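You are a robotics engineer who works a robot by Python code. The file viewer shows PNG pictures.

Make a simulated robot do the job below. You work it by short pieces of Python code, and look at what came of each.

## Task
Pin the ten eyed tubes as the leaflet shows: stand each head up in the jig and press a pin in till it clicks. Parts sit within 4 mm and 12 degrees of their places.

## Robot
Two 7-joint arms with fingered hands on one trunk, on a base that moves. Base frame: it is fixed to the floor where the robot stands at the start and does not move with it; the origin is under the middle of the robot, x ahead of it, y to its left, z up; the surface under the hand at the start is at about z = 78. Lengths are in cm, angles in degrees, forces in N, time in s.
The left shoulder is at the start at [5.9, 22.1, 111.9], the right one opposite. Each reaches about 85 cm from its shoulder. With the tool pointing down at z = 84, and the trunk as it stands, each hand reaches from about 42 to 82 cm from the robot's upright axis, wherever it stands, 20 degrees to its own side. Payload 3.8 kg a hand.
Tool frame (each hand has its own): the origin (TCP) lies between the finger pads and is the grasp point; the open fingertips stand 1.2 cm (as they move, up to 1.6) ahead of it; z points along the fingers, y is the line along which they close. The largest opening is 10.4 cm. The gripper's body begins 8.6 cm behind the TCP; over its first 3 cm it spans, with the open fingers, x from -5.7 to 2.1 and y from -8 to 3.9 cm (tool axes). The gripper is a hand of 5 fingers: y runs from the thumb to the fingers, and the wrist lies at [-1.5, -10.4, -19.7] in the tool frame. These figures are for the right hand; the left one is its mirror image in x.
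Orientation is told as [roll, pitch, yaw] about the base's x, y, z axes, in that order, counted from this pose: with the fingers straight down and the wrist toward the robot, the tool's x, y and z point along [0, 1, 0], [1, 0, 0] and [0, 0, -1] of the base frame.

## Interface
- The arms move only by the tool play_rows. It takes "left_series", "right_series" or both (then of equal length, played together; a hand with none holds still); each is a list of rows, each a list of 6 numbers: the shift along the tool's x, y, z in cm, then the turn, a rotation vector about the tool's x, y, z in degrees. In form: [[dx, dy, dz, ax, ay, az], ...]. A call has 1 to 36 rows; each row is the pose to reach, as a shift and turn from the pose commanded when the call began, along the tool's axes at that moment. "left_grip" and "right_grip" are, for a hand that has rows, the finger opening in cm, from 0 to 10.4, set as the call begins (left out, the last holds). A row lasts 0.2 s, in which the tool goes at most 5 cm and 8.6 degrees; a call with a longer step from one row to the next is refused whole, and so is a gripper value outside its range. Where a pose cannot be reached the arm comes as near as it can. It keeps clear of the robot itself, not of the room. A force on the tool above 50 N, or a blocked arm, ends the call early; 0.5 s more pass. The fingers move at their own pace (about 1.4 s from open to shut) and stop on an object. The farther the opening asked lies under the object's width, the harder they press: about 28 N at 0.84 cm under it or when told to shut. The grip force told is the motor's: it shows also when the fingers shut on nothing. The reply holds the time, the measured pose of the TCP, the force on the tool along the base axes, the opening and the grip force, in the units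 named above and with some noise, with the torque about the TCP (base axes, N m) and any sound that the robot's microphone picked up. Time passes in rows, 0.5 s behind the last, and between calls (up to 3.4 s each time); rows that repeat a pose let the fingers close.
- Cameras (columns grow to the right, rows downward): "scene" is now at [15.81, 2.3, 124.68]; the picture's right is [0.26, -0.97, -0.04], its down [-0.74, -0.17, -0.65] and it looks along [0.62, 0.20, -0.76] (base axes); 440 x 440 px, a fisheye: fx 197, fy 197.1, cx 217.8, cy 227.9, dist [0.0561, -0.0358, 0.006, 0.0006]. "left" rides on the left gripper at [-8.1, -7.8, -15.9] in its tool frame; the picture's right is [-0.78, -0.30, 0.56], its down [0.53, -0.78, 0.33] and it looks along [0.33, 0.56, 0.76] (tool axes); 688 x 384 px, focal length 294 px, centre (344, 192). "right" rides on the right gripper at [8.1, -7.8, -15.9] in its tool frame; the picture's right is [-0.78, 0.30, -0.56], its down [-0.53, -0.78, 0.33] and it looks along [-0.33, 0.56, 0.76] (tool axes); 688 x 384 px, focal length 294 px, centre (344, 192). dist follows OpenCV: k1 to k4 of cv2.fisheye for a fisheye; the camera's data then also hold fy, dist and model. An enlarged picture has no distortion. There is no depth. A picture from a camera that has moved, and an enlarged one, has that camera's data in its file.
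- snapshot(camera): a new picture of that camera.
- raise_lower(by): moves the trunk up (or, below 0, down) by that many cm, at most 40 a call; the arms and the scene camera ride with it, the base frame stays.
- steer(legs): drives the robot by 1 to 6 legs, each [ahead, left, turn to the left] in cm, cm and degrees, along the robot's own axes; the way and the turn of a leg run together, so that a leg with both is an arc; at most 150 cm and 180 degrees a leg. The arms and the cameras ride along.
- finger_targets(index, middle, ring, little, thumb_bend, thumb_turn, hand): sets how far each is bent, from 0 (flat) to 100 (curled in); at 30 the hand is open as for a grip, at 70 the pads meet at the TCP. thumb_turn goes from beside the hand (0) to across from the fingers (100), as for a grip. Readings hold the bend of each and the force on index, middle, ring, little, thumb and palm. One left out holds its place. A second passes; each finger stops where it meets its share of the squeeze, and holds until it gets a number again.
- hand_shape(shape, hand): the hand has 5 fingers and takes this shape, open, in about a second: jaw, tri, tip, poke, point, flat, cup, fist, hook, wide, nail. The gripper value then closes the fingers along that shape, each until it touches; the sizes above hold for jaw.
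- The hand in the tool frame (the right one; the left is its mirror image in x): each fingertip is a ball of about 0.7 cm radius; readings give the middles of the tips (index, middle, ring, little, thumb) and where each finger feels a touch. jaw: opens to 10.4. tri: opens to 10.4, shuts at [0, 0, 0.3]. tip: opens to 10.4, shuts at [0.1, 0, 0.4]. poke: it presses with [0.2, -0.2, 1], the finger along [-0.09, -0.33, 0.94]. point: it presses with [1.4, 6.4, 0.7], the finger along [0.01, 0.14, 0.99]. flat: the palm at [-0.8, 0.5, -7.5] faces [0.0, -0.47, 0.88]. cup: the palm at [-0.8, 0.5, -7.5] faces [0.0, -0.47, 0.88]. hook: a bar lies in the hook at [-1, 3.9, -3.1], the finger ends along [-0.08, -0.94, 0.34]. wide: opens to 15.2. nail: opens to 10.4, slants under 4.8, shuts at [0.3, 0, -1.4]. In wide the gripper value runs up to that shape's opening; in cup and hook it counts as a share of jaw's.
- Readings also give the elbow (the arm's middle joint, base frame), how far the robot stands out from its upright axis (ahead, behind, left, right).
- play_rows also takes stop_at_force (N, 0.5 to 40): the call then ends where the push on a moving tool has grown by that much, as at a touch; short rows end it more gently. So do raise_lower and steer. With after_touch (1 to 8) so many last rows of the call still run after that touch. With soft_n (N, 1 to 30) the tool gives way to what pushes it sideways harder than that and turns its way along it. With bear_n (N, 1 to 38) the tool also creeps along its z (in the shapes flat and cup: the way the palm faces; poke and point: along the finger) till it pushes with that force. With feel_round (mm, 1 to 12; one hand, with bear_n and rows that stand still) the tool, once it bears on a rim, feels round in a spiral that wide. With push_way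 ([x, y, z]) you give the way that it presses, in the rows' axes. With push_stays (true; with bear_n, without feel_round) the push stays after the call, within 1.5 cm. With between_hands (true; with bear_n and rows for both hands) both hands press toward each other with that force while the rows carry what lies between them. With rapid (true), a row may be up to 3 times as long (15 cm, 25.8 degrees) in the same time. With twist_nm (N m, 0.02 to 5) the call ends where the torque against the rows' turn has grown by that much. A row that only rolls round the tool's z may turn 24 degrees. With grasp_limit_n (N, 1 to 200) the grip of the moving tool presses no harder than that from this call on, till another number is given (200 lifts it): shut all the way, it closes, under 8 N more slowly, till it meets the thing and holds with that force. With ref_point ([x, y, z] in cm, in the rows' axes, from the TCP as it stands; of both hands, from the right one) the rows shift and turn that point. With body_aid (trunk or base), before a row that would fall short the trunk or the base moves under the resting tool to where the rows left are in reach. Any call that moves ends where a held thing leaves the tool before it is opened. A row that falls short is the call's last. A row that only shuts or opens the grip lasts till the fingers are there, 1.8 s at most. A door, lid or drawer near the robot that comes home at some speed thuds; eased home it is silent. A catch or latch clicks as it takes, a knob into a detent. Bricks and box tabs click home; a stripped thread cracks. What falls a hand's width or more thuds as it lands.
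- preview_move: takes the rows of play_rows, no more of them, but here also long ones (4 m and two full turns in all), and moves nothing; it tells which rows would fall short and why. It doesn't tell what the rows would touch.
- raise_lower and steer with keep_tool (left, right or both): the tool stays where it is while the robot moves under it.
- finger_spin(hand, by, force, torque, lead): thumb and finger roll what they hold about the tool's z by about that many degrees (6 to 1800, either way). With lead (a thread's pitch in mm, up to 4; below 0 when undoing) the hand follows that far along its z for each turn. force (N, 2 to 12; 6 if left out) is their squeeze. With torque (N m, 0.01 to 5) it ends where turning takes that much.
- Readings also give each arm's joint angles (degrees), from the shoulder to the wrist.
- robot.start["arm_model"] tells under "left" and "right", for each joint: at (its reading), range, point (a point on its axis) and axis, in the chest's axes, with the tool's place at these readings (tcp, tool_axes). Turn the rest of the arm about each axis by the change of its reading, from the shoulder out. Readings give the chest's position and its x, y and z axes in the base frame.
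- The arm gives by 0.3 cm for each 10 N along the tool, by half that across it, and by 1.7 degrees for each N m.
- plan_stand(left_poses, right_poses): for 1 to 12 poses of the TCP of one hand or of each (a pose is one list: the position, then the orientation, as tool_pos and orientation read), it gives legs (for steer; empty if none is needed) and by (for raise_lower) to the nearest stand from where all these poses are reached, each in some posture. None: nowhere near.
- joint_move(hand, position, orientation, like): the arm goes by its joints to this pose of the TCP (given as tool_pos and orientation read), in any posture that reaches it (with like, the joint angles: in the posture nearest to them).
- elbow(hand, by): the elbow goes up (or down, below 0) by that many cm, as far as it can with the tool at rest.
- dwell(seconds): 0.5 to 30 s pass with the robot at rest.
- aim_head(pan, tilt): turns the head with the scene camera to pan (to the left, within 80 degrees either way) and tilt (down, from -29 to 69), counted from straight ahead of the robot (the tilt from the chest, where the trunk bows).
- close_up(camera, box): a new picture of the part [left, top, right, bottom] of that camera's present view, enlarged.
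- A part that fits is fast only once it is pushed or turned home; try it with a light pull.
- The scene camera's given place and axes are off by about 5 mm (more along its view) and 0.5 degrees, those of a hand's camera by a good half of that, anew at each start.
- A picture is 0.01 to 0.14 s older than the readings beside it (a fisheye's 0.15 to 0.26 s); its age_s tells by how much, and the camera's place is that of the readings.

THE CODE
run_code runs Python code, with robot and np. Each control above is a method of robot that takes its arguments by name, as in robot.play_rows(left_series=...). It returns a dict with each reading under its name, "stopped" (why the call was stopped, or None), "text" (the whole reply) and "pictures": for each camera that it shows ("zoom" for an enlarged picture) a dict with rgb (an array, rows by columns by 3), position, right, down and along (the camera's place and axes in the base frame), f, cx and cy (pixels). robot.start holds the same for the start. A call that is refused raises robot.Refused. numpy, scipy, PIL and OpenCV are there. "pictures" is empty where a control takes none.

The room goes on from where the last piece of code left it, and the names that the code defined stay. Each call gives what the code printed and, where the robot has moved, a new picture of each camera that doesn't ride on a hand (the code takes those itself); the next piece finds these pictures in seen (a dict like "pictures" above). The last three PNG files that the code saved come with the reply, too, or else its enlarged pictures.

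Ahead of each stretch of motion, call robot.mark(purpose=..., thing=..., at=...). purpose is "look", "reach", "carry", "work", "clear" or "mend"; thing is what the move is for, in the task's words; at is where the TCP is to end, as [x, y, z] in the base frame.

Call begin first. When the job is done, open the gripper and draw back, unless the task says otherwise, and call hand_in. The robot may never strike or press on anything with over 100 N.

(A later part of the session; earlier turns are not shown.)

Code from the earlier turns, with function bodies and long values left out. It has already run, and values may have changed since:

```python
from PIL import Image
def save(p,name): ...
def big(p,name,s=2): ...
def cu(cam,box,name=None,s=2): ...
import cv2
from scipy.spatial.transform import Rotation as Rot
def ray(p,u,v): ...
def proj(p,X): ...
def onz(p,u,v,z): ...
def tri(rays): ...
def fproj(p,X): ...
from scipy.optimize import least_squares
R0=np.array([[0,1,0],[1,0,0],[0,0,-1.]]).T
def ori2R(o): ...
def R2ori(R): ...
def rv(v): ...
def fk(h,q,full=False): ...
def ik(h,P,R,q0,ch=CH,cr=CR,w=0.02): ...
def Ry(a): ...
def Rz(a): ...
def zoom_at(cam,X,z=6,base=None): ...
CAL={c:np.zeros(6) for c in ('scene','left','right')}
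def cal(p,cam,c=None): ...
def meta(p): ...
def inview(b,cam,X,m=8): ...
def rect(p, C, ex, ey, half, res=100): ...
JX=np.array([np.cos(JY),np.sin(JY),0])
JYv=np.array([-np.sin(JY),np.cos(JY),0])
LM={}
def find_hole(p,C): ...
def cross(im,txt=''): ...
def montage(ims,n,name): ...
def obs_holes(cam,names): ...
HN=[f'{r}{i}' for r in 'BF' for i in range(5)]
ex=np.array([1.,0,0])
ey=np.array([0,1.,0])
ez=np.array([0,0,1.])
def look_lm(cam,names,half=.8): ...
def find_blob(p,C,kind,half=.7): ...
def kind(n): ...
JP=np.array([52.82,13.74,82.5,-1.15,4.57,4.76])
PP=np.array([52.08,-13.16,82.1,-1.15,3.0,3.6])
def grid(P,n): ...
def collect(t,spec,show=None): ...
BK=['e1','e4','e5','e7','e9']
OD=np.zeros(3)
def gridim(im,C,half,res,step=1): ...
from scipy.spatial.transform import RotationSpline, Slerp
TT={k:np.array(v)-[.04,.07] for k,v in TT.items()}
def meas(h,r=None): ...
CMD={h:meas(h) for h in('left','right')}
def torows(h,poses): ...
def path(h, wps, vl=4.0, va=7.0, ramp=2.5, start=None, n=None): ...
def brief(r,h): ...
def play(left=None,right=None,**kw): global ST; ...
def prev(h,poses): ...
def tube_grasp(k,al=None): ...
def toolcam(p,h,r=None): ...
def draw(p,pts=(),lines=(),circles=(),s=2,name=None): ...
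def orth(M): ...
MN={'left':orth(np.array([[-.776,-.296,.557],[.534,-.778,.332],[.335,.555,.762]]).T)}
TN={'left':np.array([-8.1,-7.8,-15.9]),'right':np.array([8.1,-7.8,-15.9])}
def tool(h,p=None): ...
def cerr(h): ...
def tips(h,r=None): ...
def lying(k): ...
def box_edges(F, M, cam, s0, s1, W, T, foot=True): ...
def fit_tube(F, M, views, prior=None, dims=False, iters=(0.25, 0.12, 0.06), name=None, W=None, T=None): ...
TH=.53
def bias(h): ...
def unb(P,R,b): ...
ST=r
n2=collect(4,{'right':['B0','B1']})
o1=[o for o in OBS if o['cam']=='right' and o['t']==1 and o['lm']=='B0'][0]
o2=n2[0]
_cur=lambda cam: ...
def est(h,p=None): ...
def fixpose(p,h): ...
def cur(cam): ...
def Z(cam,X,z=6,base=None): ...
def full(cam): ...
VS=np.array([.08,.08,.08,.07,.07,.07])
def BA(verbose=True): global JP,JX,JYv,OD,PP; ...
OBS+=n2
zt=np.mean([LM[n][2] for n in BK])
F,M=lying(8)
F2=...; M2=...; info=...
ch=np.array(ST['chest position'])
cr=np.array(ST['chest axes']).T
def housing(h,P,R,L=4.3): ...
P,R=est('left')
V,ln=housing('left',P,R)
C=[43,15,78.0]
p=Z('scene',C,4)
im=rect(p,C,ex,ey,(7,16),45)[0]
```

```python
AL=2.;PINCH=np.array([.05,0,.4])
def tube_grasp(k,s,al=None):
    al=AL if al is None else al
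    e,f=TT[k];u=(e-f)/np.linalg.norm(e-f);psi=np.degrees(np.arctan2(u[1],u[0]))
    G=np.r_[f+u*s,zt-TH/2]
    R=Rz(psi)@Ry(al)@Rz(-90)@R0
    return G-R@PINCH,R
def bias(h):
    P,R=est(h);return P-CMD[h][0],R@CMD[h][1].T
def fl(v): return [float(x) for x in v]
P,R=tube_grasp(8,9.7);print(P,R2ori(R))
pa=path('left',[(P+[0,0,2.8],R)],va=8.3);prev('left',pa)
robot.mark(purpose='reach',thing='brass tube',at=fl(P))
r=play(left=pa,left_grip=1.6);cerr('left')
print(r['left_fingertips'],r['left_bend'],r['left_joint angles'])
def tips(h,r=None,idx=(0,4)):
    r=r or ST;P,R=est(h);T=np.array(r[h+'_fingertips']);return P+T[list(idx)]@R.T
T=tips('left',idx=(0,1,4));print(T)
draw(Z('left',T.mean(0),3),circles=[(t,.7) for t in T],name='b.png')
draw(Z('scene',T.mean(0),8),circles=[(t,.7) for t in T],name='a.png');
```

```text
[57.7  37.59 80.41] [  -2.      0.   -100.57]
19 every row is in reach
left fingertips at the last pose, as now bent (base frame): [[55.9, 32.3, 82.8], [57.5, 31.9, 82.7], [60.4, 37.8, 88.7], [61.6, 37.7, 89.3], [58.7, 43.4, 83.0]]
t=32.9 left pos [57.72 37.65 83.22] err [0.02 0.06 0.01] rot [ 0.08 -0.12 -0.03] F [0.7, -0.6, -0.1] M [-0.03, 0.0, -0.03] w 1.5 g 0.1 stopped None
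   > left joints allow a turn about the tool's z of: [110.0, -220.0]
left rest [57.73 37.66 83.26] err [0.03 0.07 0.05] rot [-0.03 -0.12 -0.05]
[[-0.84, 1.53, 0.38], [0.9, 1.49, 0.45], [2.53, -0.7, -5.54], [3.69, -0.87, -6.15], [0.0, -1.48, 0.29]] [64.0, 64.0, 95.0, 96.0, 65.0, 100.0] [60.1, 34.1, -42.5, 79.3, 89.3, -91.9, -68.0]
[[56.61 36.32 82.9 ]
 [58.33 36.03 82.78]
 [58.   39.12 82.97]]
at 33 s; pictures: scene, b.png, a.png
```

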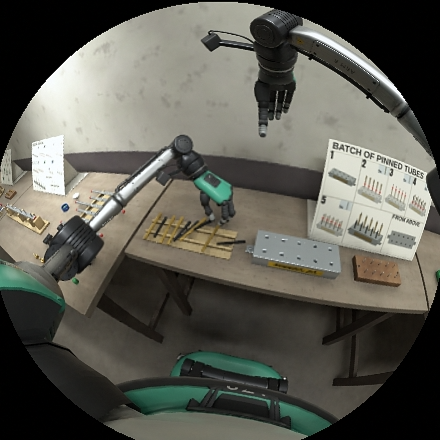

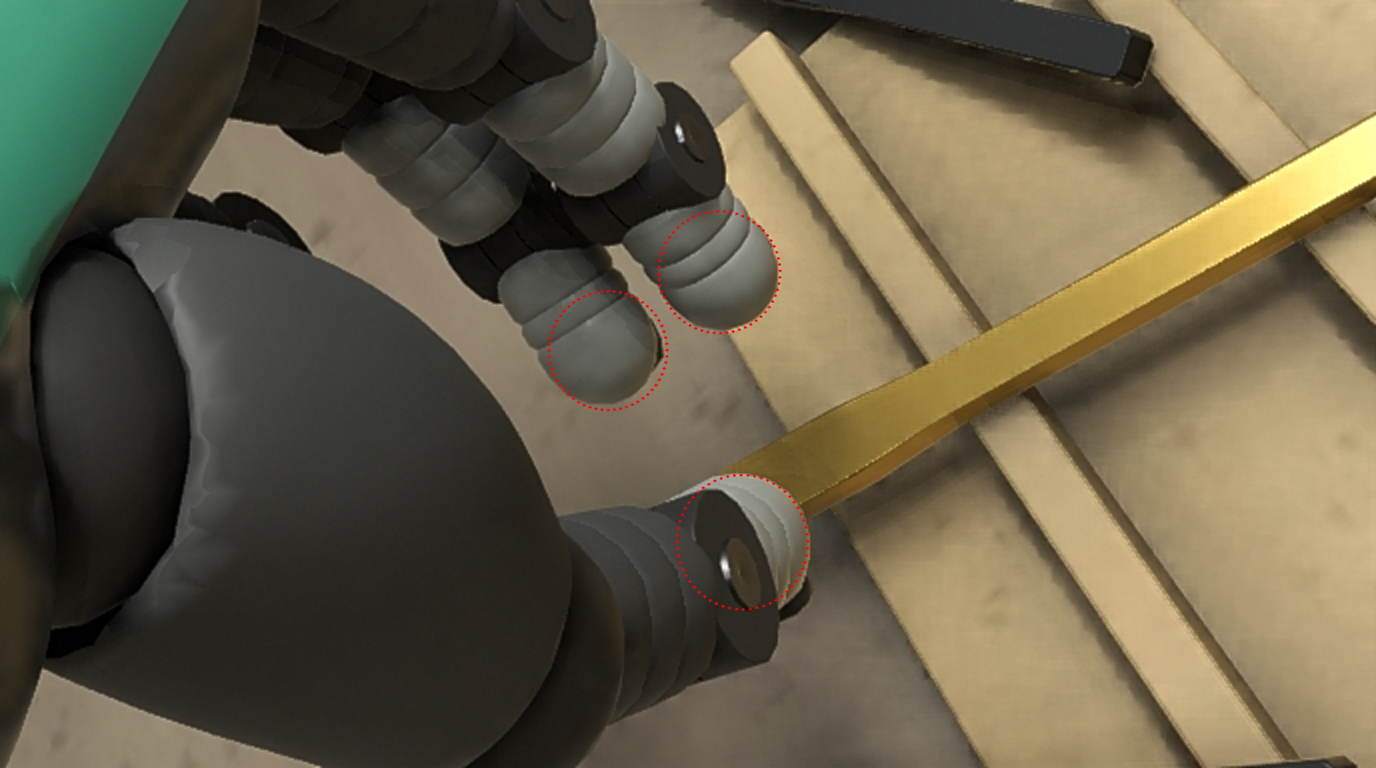

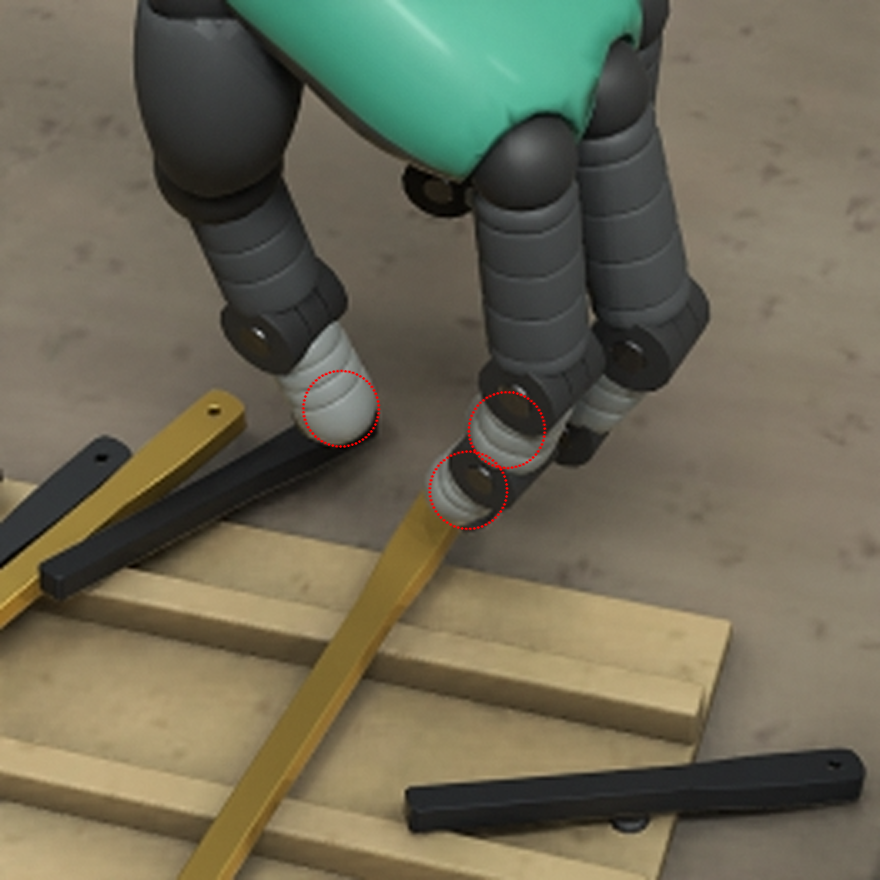

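```python
def refine(k,s1=6.5,name=None):
    F,M=lying(k)
    F2,M2,w,t,info=fit_tube(F,M,[(Z('left',F+(s1/2)*M[:,0],3.2),.3,s1,True)],iters=(.2,.1,.05),name=name,prior=lambda F_,M_:np.r_[(F_-F)/[.3,.3,.003],np.degrees(Rot.from_matrix(M.T@M_).as_rotvec())/[.01,.01,2]])
    print('refine',k,F2-F,'at head',(F2+9.7*M2[:,0])-(F+9.7*M[:,0]),info)
    return F2,M2
F2,M2=refine(8,name='a.png')
print(lying(8)[0]+9.7*lying(8)[1][:,0],F2+9.7*M2[:,0],T[:2].mean(0)/2+T[2]/2)
```

```text
refine 8 [ 0.    0.06 -0.  ] at head [-0.01 -0.02 -0.  ] dx [-0.01  0.06 -0.   -0.    0.   -0.5  -0.   -0.  ] sd [0.01 0.01 0.   0.01 0.01 0.12] inl 0.84 n 80
[57.74 37.58 80.  ] [57.72 37.56 80.  ] [57.73 37.65 82.9 ]
at 33 s; pictures: a.png
```

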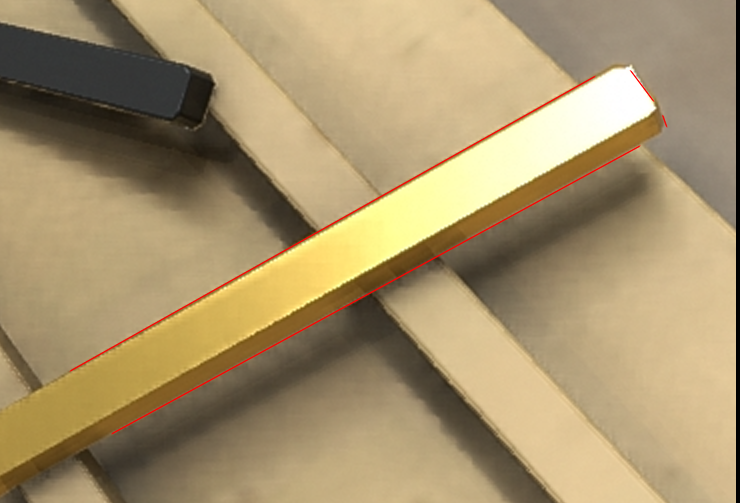

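```python
PINCH=np.array([.02,0,.36])
def show(h,r=None):
    r=r or ST
    print('  tips',r[h+'_fingertips'][:2]+r[h+'_fingertips'][4:],'forces',r[h+'_finger forces'],'touch',r.get(h+'_touch'))
P,R=tube_grasp(8,9.7);b=bias('left');Pc,Rc=unb(P,R,b)
robot.mark(purpose='reach',thing='brass tube',at=fl(P))
r=play(left=path('left',[(Pc,Rc)],vl=1.4),stop_at_force=4);show('left')
if not r['stopped']:
    r=play(left=[CMD['left']],left_grip=.4,grasp_limit_n=7);show('left')
T=tips('left',idx=(0,1,4));print(T)
draw(Z('left',T.mean(0)-[2,0,0],2.2),circles=[(t,.7) for t in T],name='b.png')
draw(Z('scene',T.mean(0)-[3,0,0],7),circles=[(t,.7) for t in T],name='a.png');
```

```text
t=34.8 left pos [57.71 37.55 80.32] err [0.01 0.04 0.01] rot [-0.05 -0.22  0.01] F [0.0, -0.1, -0.5] M [-0.03, -0.01, -0.02] w 1.5 g 0.1 stopped None
   > left joints allow a turn about the tool's z of: [110.0, -150.0]
  tips [[-0.84, 1.53, 0.38], [0.9, 1.49, 0.45], [0.0, -1.48, 0.29]] forces [0.0, 0.0, 0.0, 0.1, 0.0, 0.1] touch None
t=36.0 left pos [57.72 37.55 80.33] err [0.02 0.04 0.02] rot [ 0.05 -0.24  0.01] F [-0.1, -0.4, -0.7] M [0.01, 0.0, 0.01] w 0.82 g 6.5 stopped None
   > left_mean force: [-0.06, -0.18, 0.13]
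   > right_mean force: [-0.22, 0.18, 0.12]
   > left joints allow a turn about the tool's z of: [110.0, -150.0]
  tips [[-0.87, 1.11, 0.41], [0.75, 1.13, 0.31], [-0.08, -0.94, 0.25]] forces [3.0, 3.1, 0.1, 0.0, 6.0, 0.0] touch [[-0.85, 0.44, 0.25], [0.88, 0.64, 0.36], None, None, [0.0, -0.47, 0.28]]
[[56.65 36.59 79.94]
 [58.24 36.28 79.98]
 [57.81 38.46 80.07]]
at 36 s; pictures: scene, b.png, a.png
```

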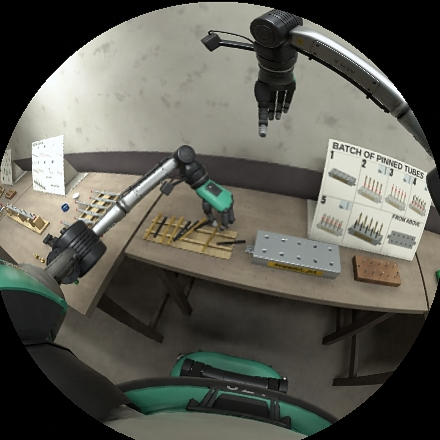

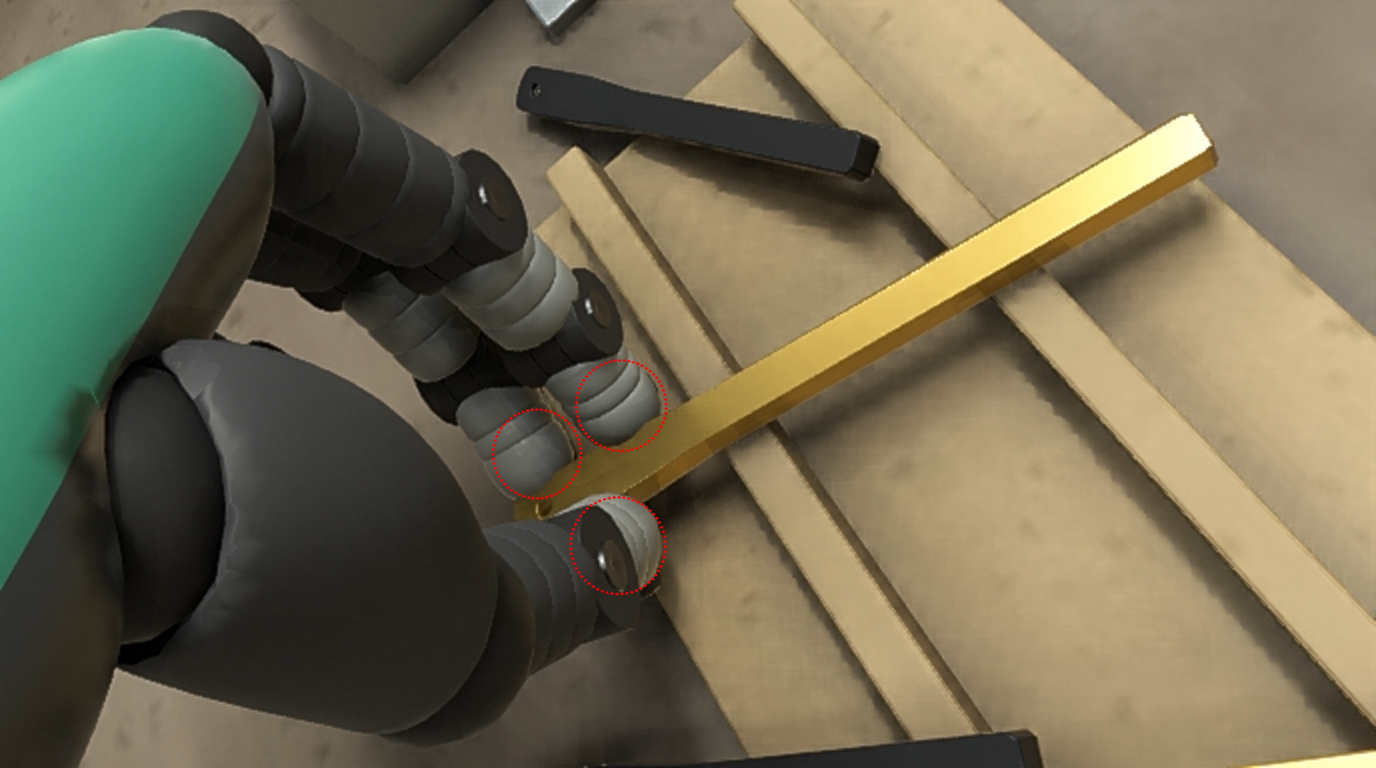

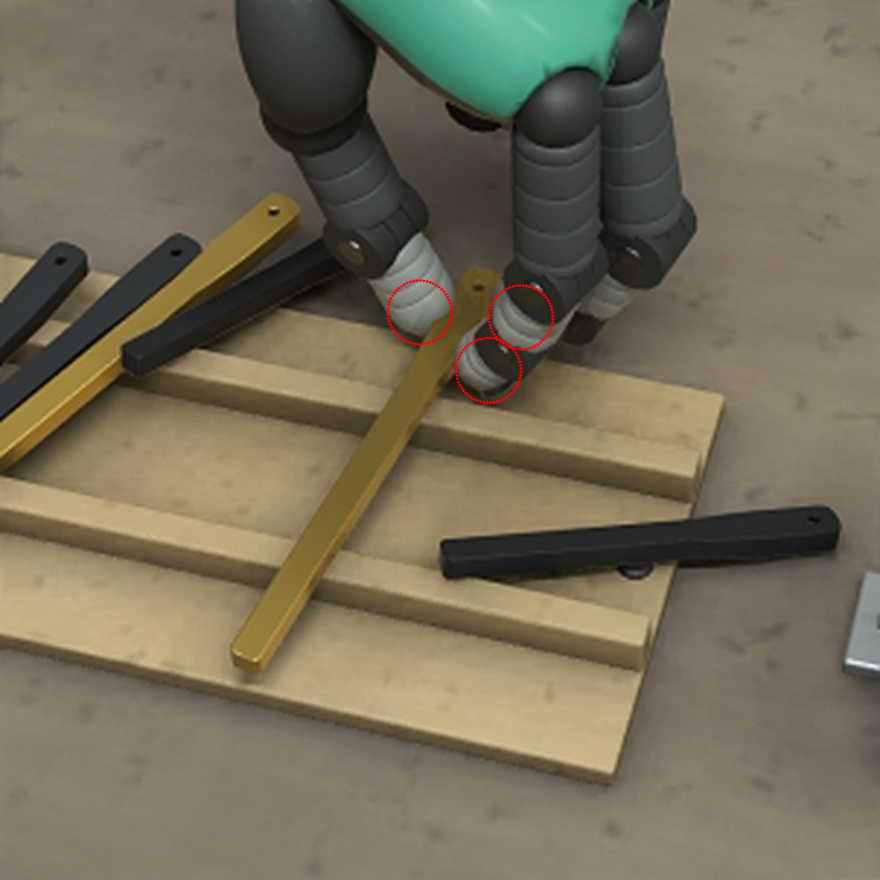

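```python
Pg,Rg=est('left');IH0=(Rg.T@(F2-Pg),Rg.T@M2)
Pc,Rc=CMD['left']
robot.mark(purpose='carry',thing='brass tube',at=fl(LM['B4']+[-.3,0,6.7]))
r=play(left=path('left',[(Pc+[0,0,2],Rc),(Pc+[-.5,-1,5.5],Ry(-6)@Rc)],vl=2.2));show('left')
def inhand(IH,s1=7.0,scene=True,name='a.png',h='left',zl=2.6):
    P,R=est(h);F=P+R@IH[0];M=R@IH[1]
    sg=-(M.T@(F-P))[0]
    G=F+sg*M[:,0]
    views=[(Z(h,F+(s1/2)*M[:,0],zl),.25,s1,True)]
    if scene: views.append((Z('scene',F+3*M[:,0],9),.25,s1-1,True))
    pr=lambda F_,M_: np.r_[M.T@(F_+sg*M_[:,0]-G)/[.2,.06,.1],np.degrees(Rot.from_matrix(M.T@M_).as_rotvec())/[1.5,3,1.5]]
    F2,M2,w,t,info=fit_tube(F,M,views,iters=(.4,.2,.1,.05),name=name,prior=pr)
    print('inhand',info);IH2=(R.T@(F2-P),R.T@M2);print('  foot in tool',IH2[0],'axis',IH2[1][:,0].round(3).tolist())
    return IH2
print(IH0[0],IH0[1][:,0])
IH=inhand(IH0)
```

```text
t=37.5 left pos [57.16 36.54 85.69] err [-0.04  0.03 -0.12] rot [0.15 0.25 0.06] F [-0.5, -0.1, -0.4] M [0.0, -0.05, 0.01] w 0.81 g 7.1 stopped None
   > left joints allow a turn about the tool's z of: [120.0, -140.0]
  tips [[-0.96, 1.06, 0.37], [0.75, 1.13, 0.31], [-0.08, -0.94, 0.25]] forces [2.9, 3.1, 0.0, 0.1, 6.1, 0.0] touch [[-0.73, 0.45, 0.28], [0.81, 0.53, 0.36], None, None, [0.03, -0.36, 0.26]]
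[-9.69 -0.13  0.63] [ 1.    0.01 -0.03]
inhand dx [-0.08 -0.1  -0.   -0.75 -0.36  0.17 -0.   -0.  ] sd [0.01 0.   0.01 0.87 0.14 0.06] inl 0.90 n 162
  foot in tool [-9.77 -0.02  0.64] axis [0.999, 0.006, -0.039]
at 38 s; pictures: scene, a.png
```

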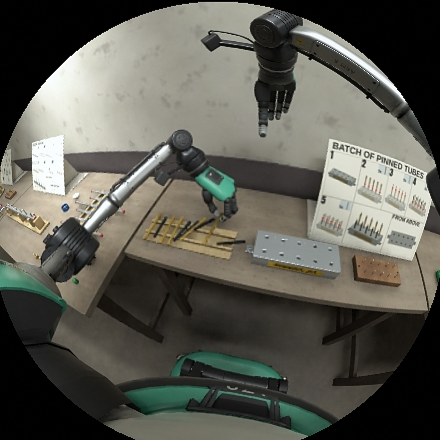

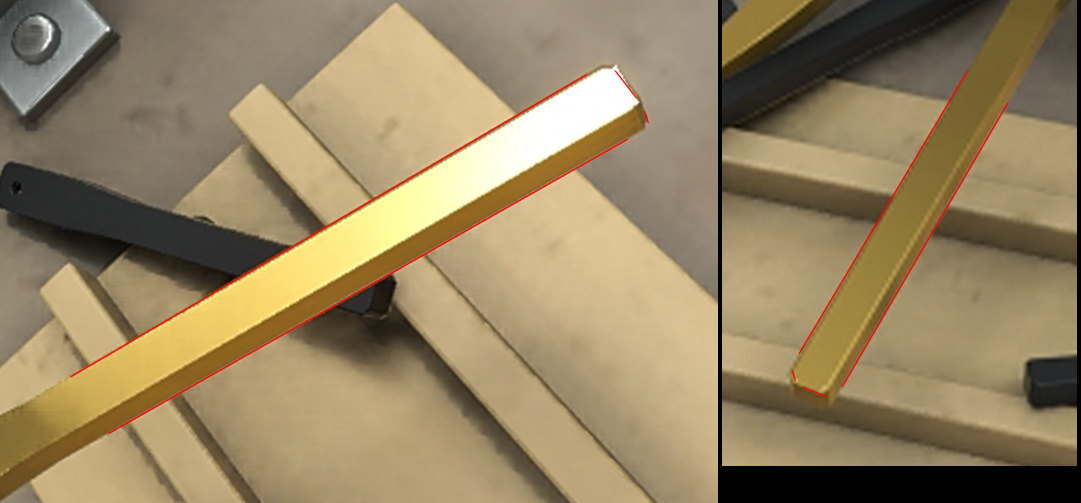

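```python
def at_hole(n,IH,dz):
    Mt=np.stack([ez,JYv,-JX],1);R=Mt@IH[1].T
    return LM[n]+[0,0,dz]-R@IH[0],R
def between(Ra,Rb,t): return Slerp([0,1],Rot.from_matrix([Ra,Rb]))(t).as_matrix()
P,R=at_hole('B4',IH,.8);Pc,Rc=CMD['left']
pa=path('left',[(np.array([55.8,27,92.5]),between(Rc,R,.42)),(P+[0,3.5,1.6],between(Rc,R,.95)),(P,R)],vl=4.2,va=7.5)
prev('left',pa)
for p,r_ in pa: print(p,'foot',p+r_@IH[0])
```

```text
15 every row is in reach
left fingertips at the last pose, as now bent (base frame): [[55.1, 3.5, 91.8], [55.1, 3.4, 93.5], [48.2, 5.1, 95.4], [47.8, 5.1, 96.7], [54.9, 5.4, 92.7]]
[57.14 36.29 86.11] foot [47.63 38.08 84.64]
[56.99 35.6  86.97] foot [47.57 37.32 84.94]
[56.74 34.31 88.35] foot [47.55 35.93 85.4 ]
[56.43 32.41 89.97] foot [47.67 33.88 85.85]
[56.15 30.27 91.31] foot [47.98 31.57 86.07]
[55.89 27.95 92.25] foot [48.46 29.08 85.99]
[55.67 25.48 92.8 ] foot [49.09 26.43 85.6 ]
[55.45 22.79 93.22] foot [49.85 23.56 85.22]
[55.24 19.92 93.57] foot [50.72 20.51 84.91]
[55.05 16.85 93.88] foot [51.68 17.27 84.7 ]
[54.88 13.52 94.13] foot [52.72 13.77 84.59]
[54.75  9.77 94.31] foot [53.82  9.87 84.57]
[54.74  6.67 94.03] foot [54.59  6.68 84.24]
[54.74  5.05 93.08] foot [54.91  5.02 83.29]
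[54.74  4.52 92.74] foot [54.99  4.48 82.95]
at 38 s; pictures: scene
```

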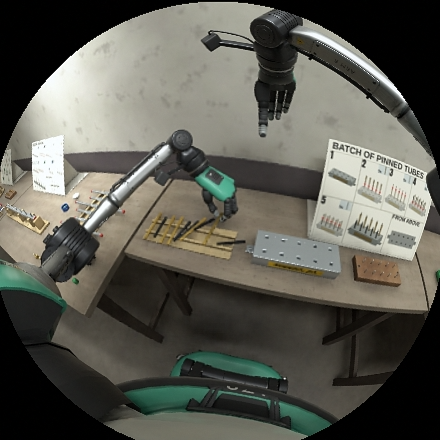

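```python
r=play(left=pa);show('left');cerr('left');print(r['left_joint angles'],r['left_elbow'],r['chest position'])
IH2=inhand(IH,scene=False,name='a.png')
def hole_lines(n,a=.52,b=.585):
    C=LM[n];V=[C+a*JX+b*JYv,C+a*JX-b*JYv,C-a*JX-b*JYv,C-a*JX+b*JYv];return [(V[i],V[(i+1)%4]) for i in range(4)]
ln=sum([hole_lines(n) for n in HN],[])
draw(Z('left',LM['B4']+[-1,1,.5],4),lines=ln,name='b.png')
big(Z('scene',LM['B4']+[-3,4,4],3),'c.png')
```

```text
t=41.0 left pos [54.69  4.47 92.56] err [-0.05 -0.05 -0.18] rot [0.05 0.15 0.05] F [-0.4, 0.2, 0.4] M [-0.01, 0.0, -0.01] w 0.66 g 6.5 stopped None
   > left joints allow a turn about the tool's z of: [120.0, -20.0]
  tips [[-0.84, 1.13, 0.37], [0.75, 1.13, 0.31], [0.15, -0.95, 0.31]] forces [2.7, 2.8, 0.1, 0.0, 5.5, 0.0] touch [[-0.75, 0.53, 0.29], [0.94, 0.49, 0.35], None, None, [0.07, -0.39, 0.35]]
left rest [54.69  4.5  92.6 ] err [-0.04 -0.02 -0.14] rot [0.08 0.18 0.  ]
[35.5, 4.4, -66.0, 105.2, -35.3, -41.3, -32.1] [24.61, 45.02, 86.06] [7.11, 23.37, 112.7]
inhand dx [-0.03  0.07 -0.13 -0.19 -0.34 -0.21 -0.   -0.  ] sd [0.02 0.08 0.18 1.35 1.17 0.55] inl 0.94 n 87
  foot in tool [-9.8  -0.1   0.77] axis [0.999, 0.01, -0.045]
at 41 s; pictures: scene, a.png, b.png, c.png
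```

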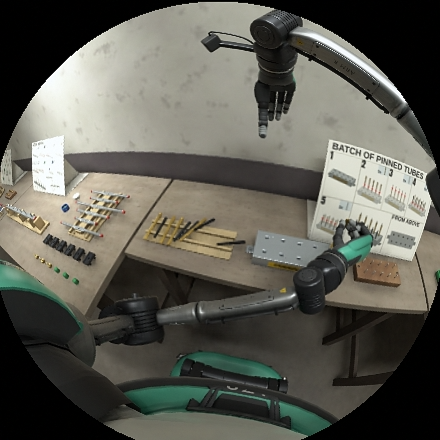

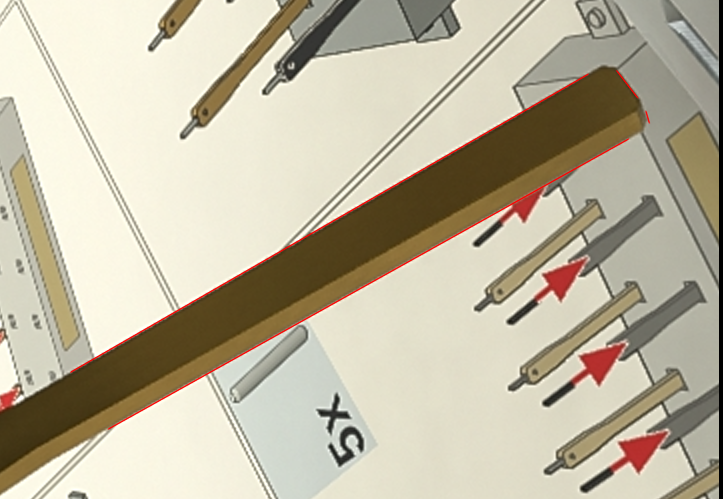

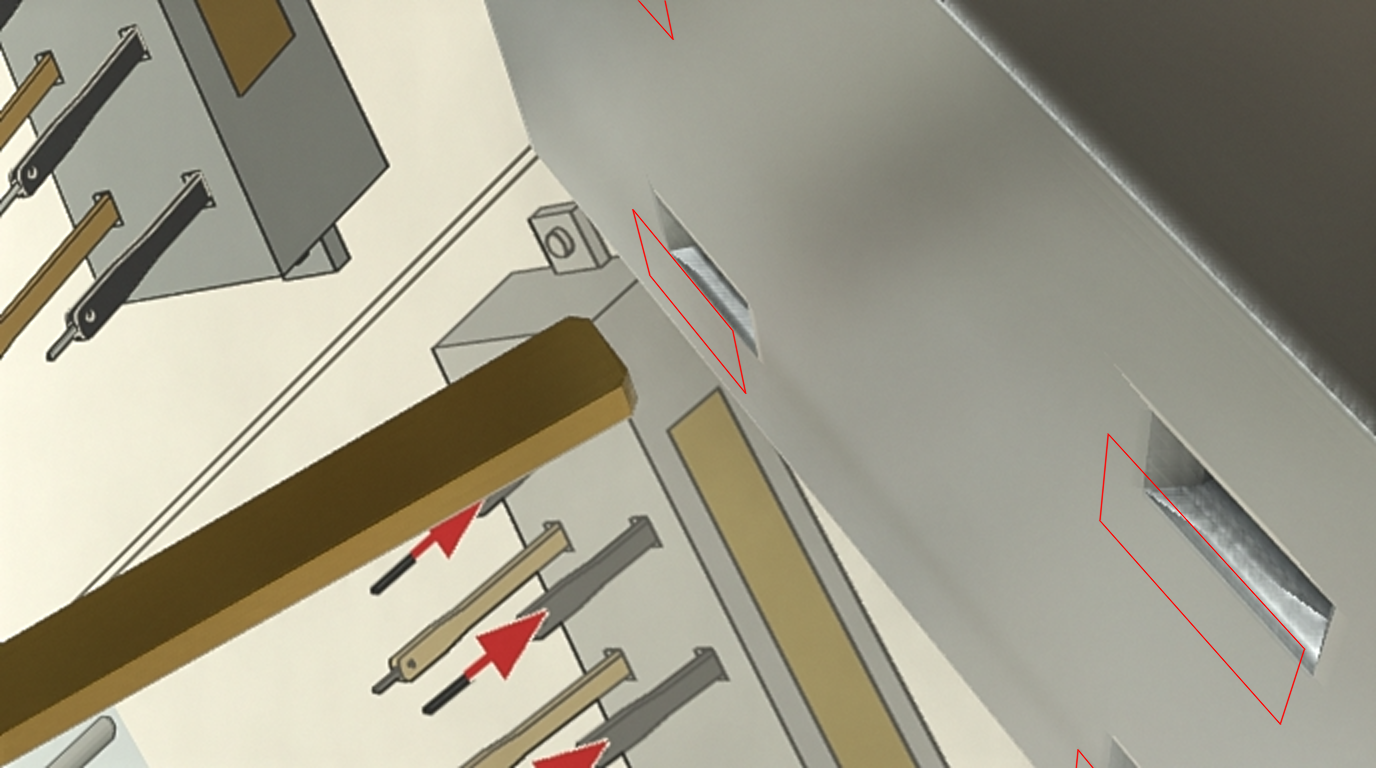

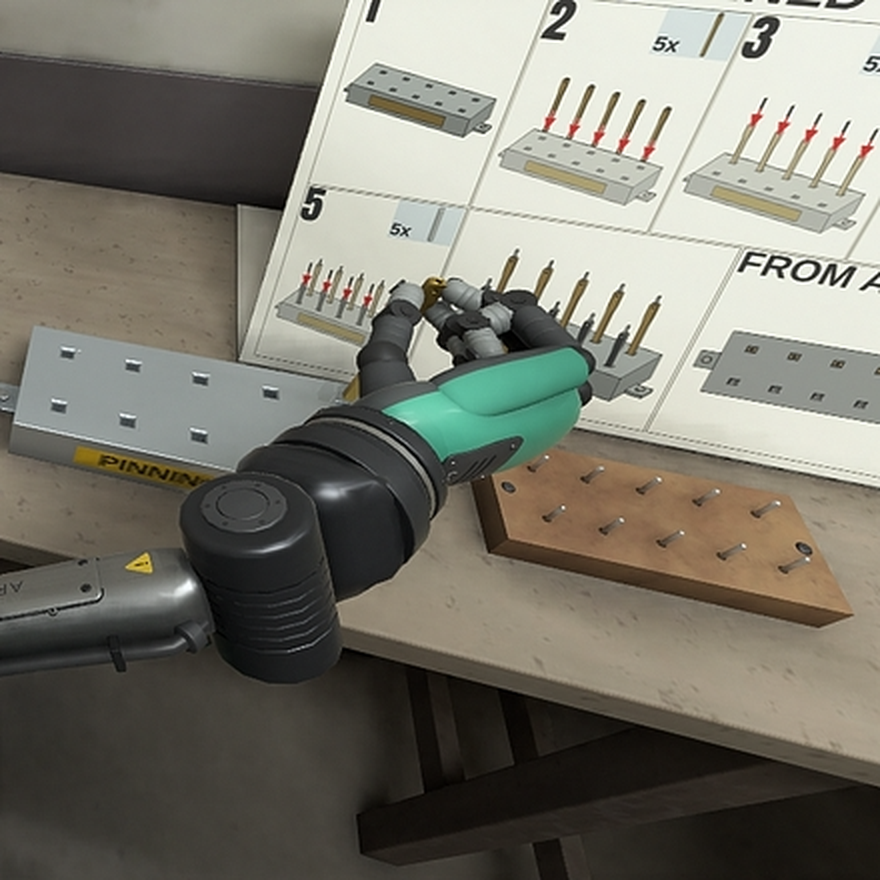

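```python
pz=Z('left',LM['B4']+[-1,1,.5],4)
man={'B4':np.array([707,275.5])/2,'F4':np.array([1236,546])/2}
def shift_from(p,man):
    def res(d):
        q=dict(p);q['position']=p['position']+d
        return np.r_[np.concatenate([(proj(q,LM[n])-uv)/1.5 for n,uv in man.items()]),d/.15]
    return least_squares(res,np.zeros(3)).x
d=shift_from(pz,man);print(d)
b=cur('left');ims=[];PZ={}
for n in HN:
    if inview(b,'left',LM[n],20):
        p=Z('left',LM[n],6,b);PZ[n]=p;q=dict(p);q['position']=p['position']+d
        ims.append(cross(rect(q,LM[n],JX,JYv,1.3)[0],n))
montage(ims,5,'a.png')
draw(full('left'),lines=ln,name='b.png');
```

```text
[-6.66 -0.29  1.82]
at 41 s; pictures: a.png, b.png
```

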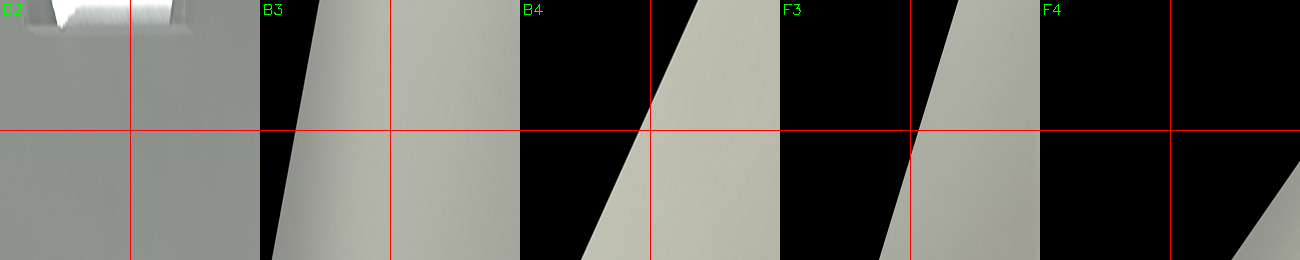

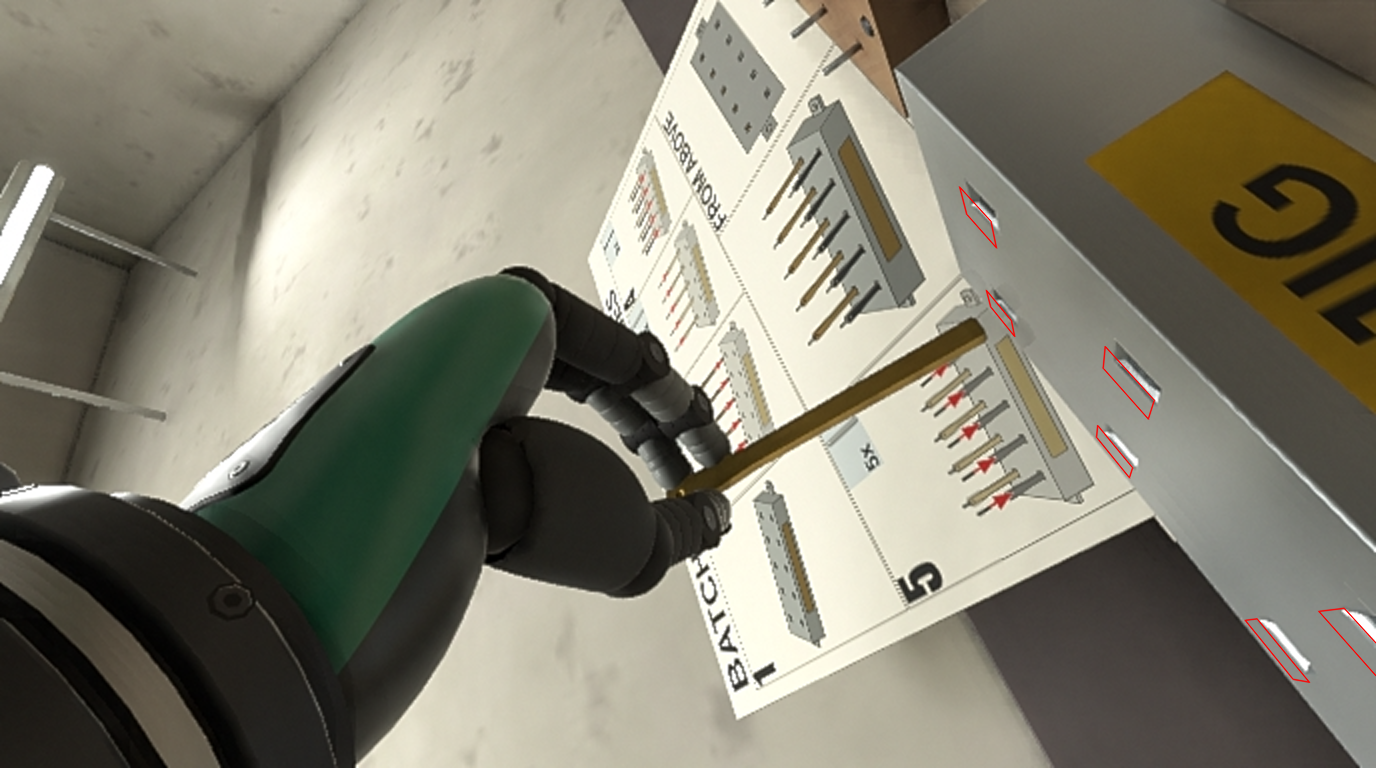

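```python
man={'B4':np.array([707,275.5])/2,'F3':np.array([1236,546])/2}
d=shift_from(pz,man);print(d)
ims=[]
for n,p in PZ.items():
    q=dict(p);q['position']=p['position']+d
    im=cross(rect(q,LM[n],JX,JYv,1.4)[0],n);cv2.rectangle(im,(140-58,140-52),(140+58,140+52),(0,0,255),1);ims.append(im)
montage(ims,5,'a.png')
```

```text
[0.19 0.   0.16]
at 41 s; pictures: a.png
```

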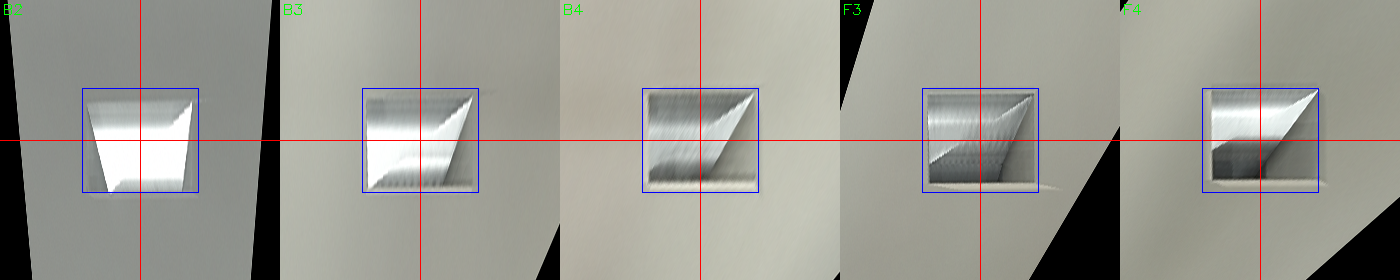

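```python
off={'B2':(-.04,0),'B3':(0,0),'B4':(.02,-.01),'F3':(.01,-.01),'F4':(.03,-.04)}
for n,p in PZ.items():
    q=dict(p);q['position']=p['position']+d
    OBS.append(dict(cam='left',raw=p['raw'],lm=n,uv=proj(q,LM[n]+off[n][0]*JX+off[n][1]*JYv),t=5,sig=.02))
e=BA();zt=np.mean([LM[n][2] for n in BK]);print('zt',zt)
IH2=inhand(IH,scene=False,name='a.png')
P,R=est('left');print('foot-hole',P+R@IH2[0]-LM['B4'],'axis',R@IH2[1][:,0], 'old IH',P+R@IH[0]-LM['B4'])
ln=sum([hole_lines(n) for n in HN],[])
draw(Z('left',LM['B4']+[-1,1,.5],4),lines=ln,name='b.png');
```

```text
scene [ 0.08  0.24 -0.22 -0.07 -0.26 -0.31] +- [0.1  0.17 0.09 0.17 0.1  0.09]
left [-0.07  0.24 -0.28 -0.01  0.16  0.15] +- [0.04 0.05 0.06 0.09 0.09 0.09]
right [ 0.03 -0.03  0.02 -0.04  0.02  0.11] +- [0.12 0.15 0.13 0.19 0.17 0.14]
jig [52.75 13.73 82.06 -1.28  4.6   4.8 ] +- [0.06 0.05 0.06 0.1  0.01 0.01]
pins [ 52.1  -13.29  81.8   -1.32   3.     3.6 ] +- [0.1  0.08 0.08 0.14 0.01 0.01]
odo [-0.01 -0.02  0.04]
('left', 0) rms 0.010 14 [-0.05 -0.03  0.03  0.03 -0.03  0.02]
('left', 1) rms 0.008 5 [ 0.05 -0.02 -0.04  0.01  0.04 -0.01]
('left', 2) rms 0.015 14 [ 0.03  0.03 -0.07 -0.04  0.02  0.  ]
('left', 3) rms 0.006 2 [-0.04 -0.01  0.03  0.   -0.01  0.  ]
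('left', 5) rms 0.007 5 [ 0.02  0.05  0.04  0.   -0.01  0.01]
('right', 0) rms 0.009 13 [ 0.02  0.03  0.1   0.02  0.03 -0.02]
('right', 1) rms 0.038 6 [ 0.04 -0.02 -0.03 -0.    0.01  0.  ]
('right', 4) rms 0.004 1 [-0.04  0.   -0.02 -0.01 -0.02  0.01]
('scene', 0) rms 0.016 28 [-0.01  0.   -0.01 -0.01  0.   -0.01]
('scene', 1) rms 0.038 30 [ 0.   -0.    0.01  0.   -0.    0.  ]
fixed [[ 0.    0.   -0.  ]
 [ 0.01 -0.01  0.01]
 [ 0.06  0.13  0.08]
 [ 0.06  0.06  0.06]]
zt 80.18890247136152
inhand dx [ 0.01  0.07 -0.21 -0.32 -0.66 -0.16 -0.   -0.  ] sd [0.02 0.08 0.18 1.39 1.21 0.57] inl 0.95 n 86
  foot in tool [-9.76 -0.09  0.85] axis [0.999, 0.009, -0.051]
foot-hole [0.18 0.06 0.75] axis [-0.01 -0.    1.  ] old IH [-0.03 -0.01  0.75]
at 41 s; pictures: a.png, b.png
```

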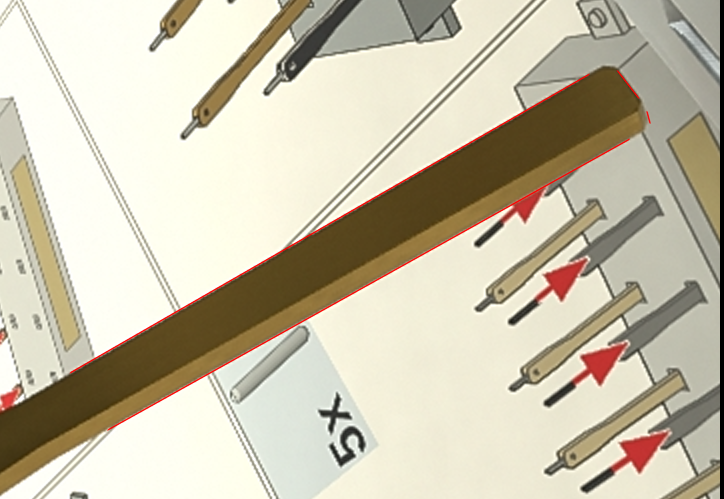

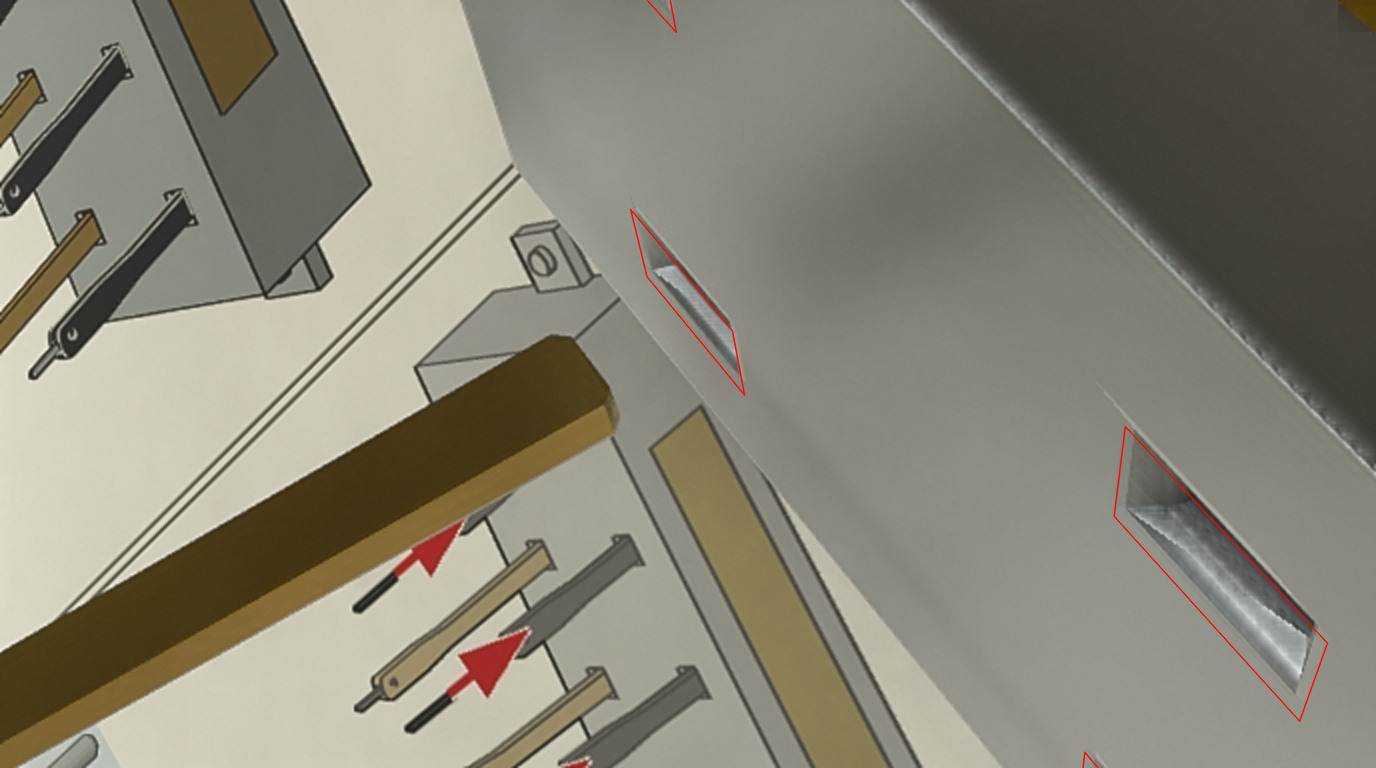

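```python
Pc,Rc=CMD['left'];c0=Pc+[-.09,-.09,0]
robot.mark(purpose='carry',thing='brass tube',at=fl(c0+[0,0,-3.75]))
zs=[.25,.6,1.0,1.5,2.0,2.5,3.0,3.35,3.6,3.8,3.95,4.1]
r=play(left=[(c0-[0,0,z],Rc) for z in zs],stop_at_force=2.5);show('left')
P,R=est('left');print('foot-hole',P+R@IH2[0]-LM['B4'])
draw(Z('left',LM['B4']+[0,0,3.5],2.2),lines=ln,name='b.png');big(Z('scene',LM['B4']+[0,0,5],6),'a.png')
```

```text
t=42.5 left pos [54.77  4.41 91.71] err [0. 0. 0.] rot [0. 0. 0.] F [-0.8, -0.1, -0.5] M [0.02, -0.01, 0.01] w 0.56 g 6.8 stopped stopped in row 5 (left hand): the force on the tool changed by as much as was asked; the commanded pose now lies on the row's line, as far along as the tool got
   > left joints allow a turn about the tool's z of: [120.0, -20.0]
   > stopped in row 5 (left hand): the force on the tool changed by as much as was asked; the commanded pose now lies on the row's line, as far along as the tool got
  tips [[-0.91, 0.91, 0.34], [0.87, 0.81, 0.29], [0.06, -0.62, 0.17]] forces [1.7, 1.4, 0.0, 0.1, 3.2, 0.1] touch [[-0.98, 0.65, 0.32], [0.87, 0.55, 0.21], None, None, [-0.04, -0.23, 0.25]]
foot-hole [ 0.21 -0.03 -0.12]
at 43 s; pictures: scene, b.png, a.png
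```

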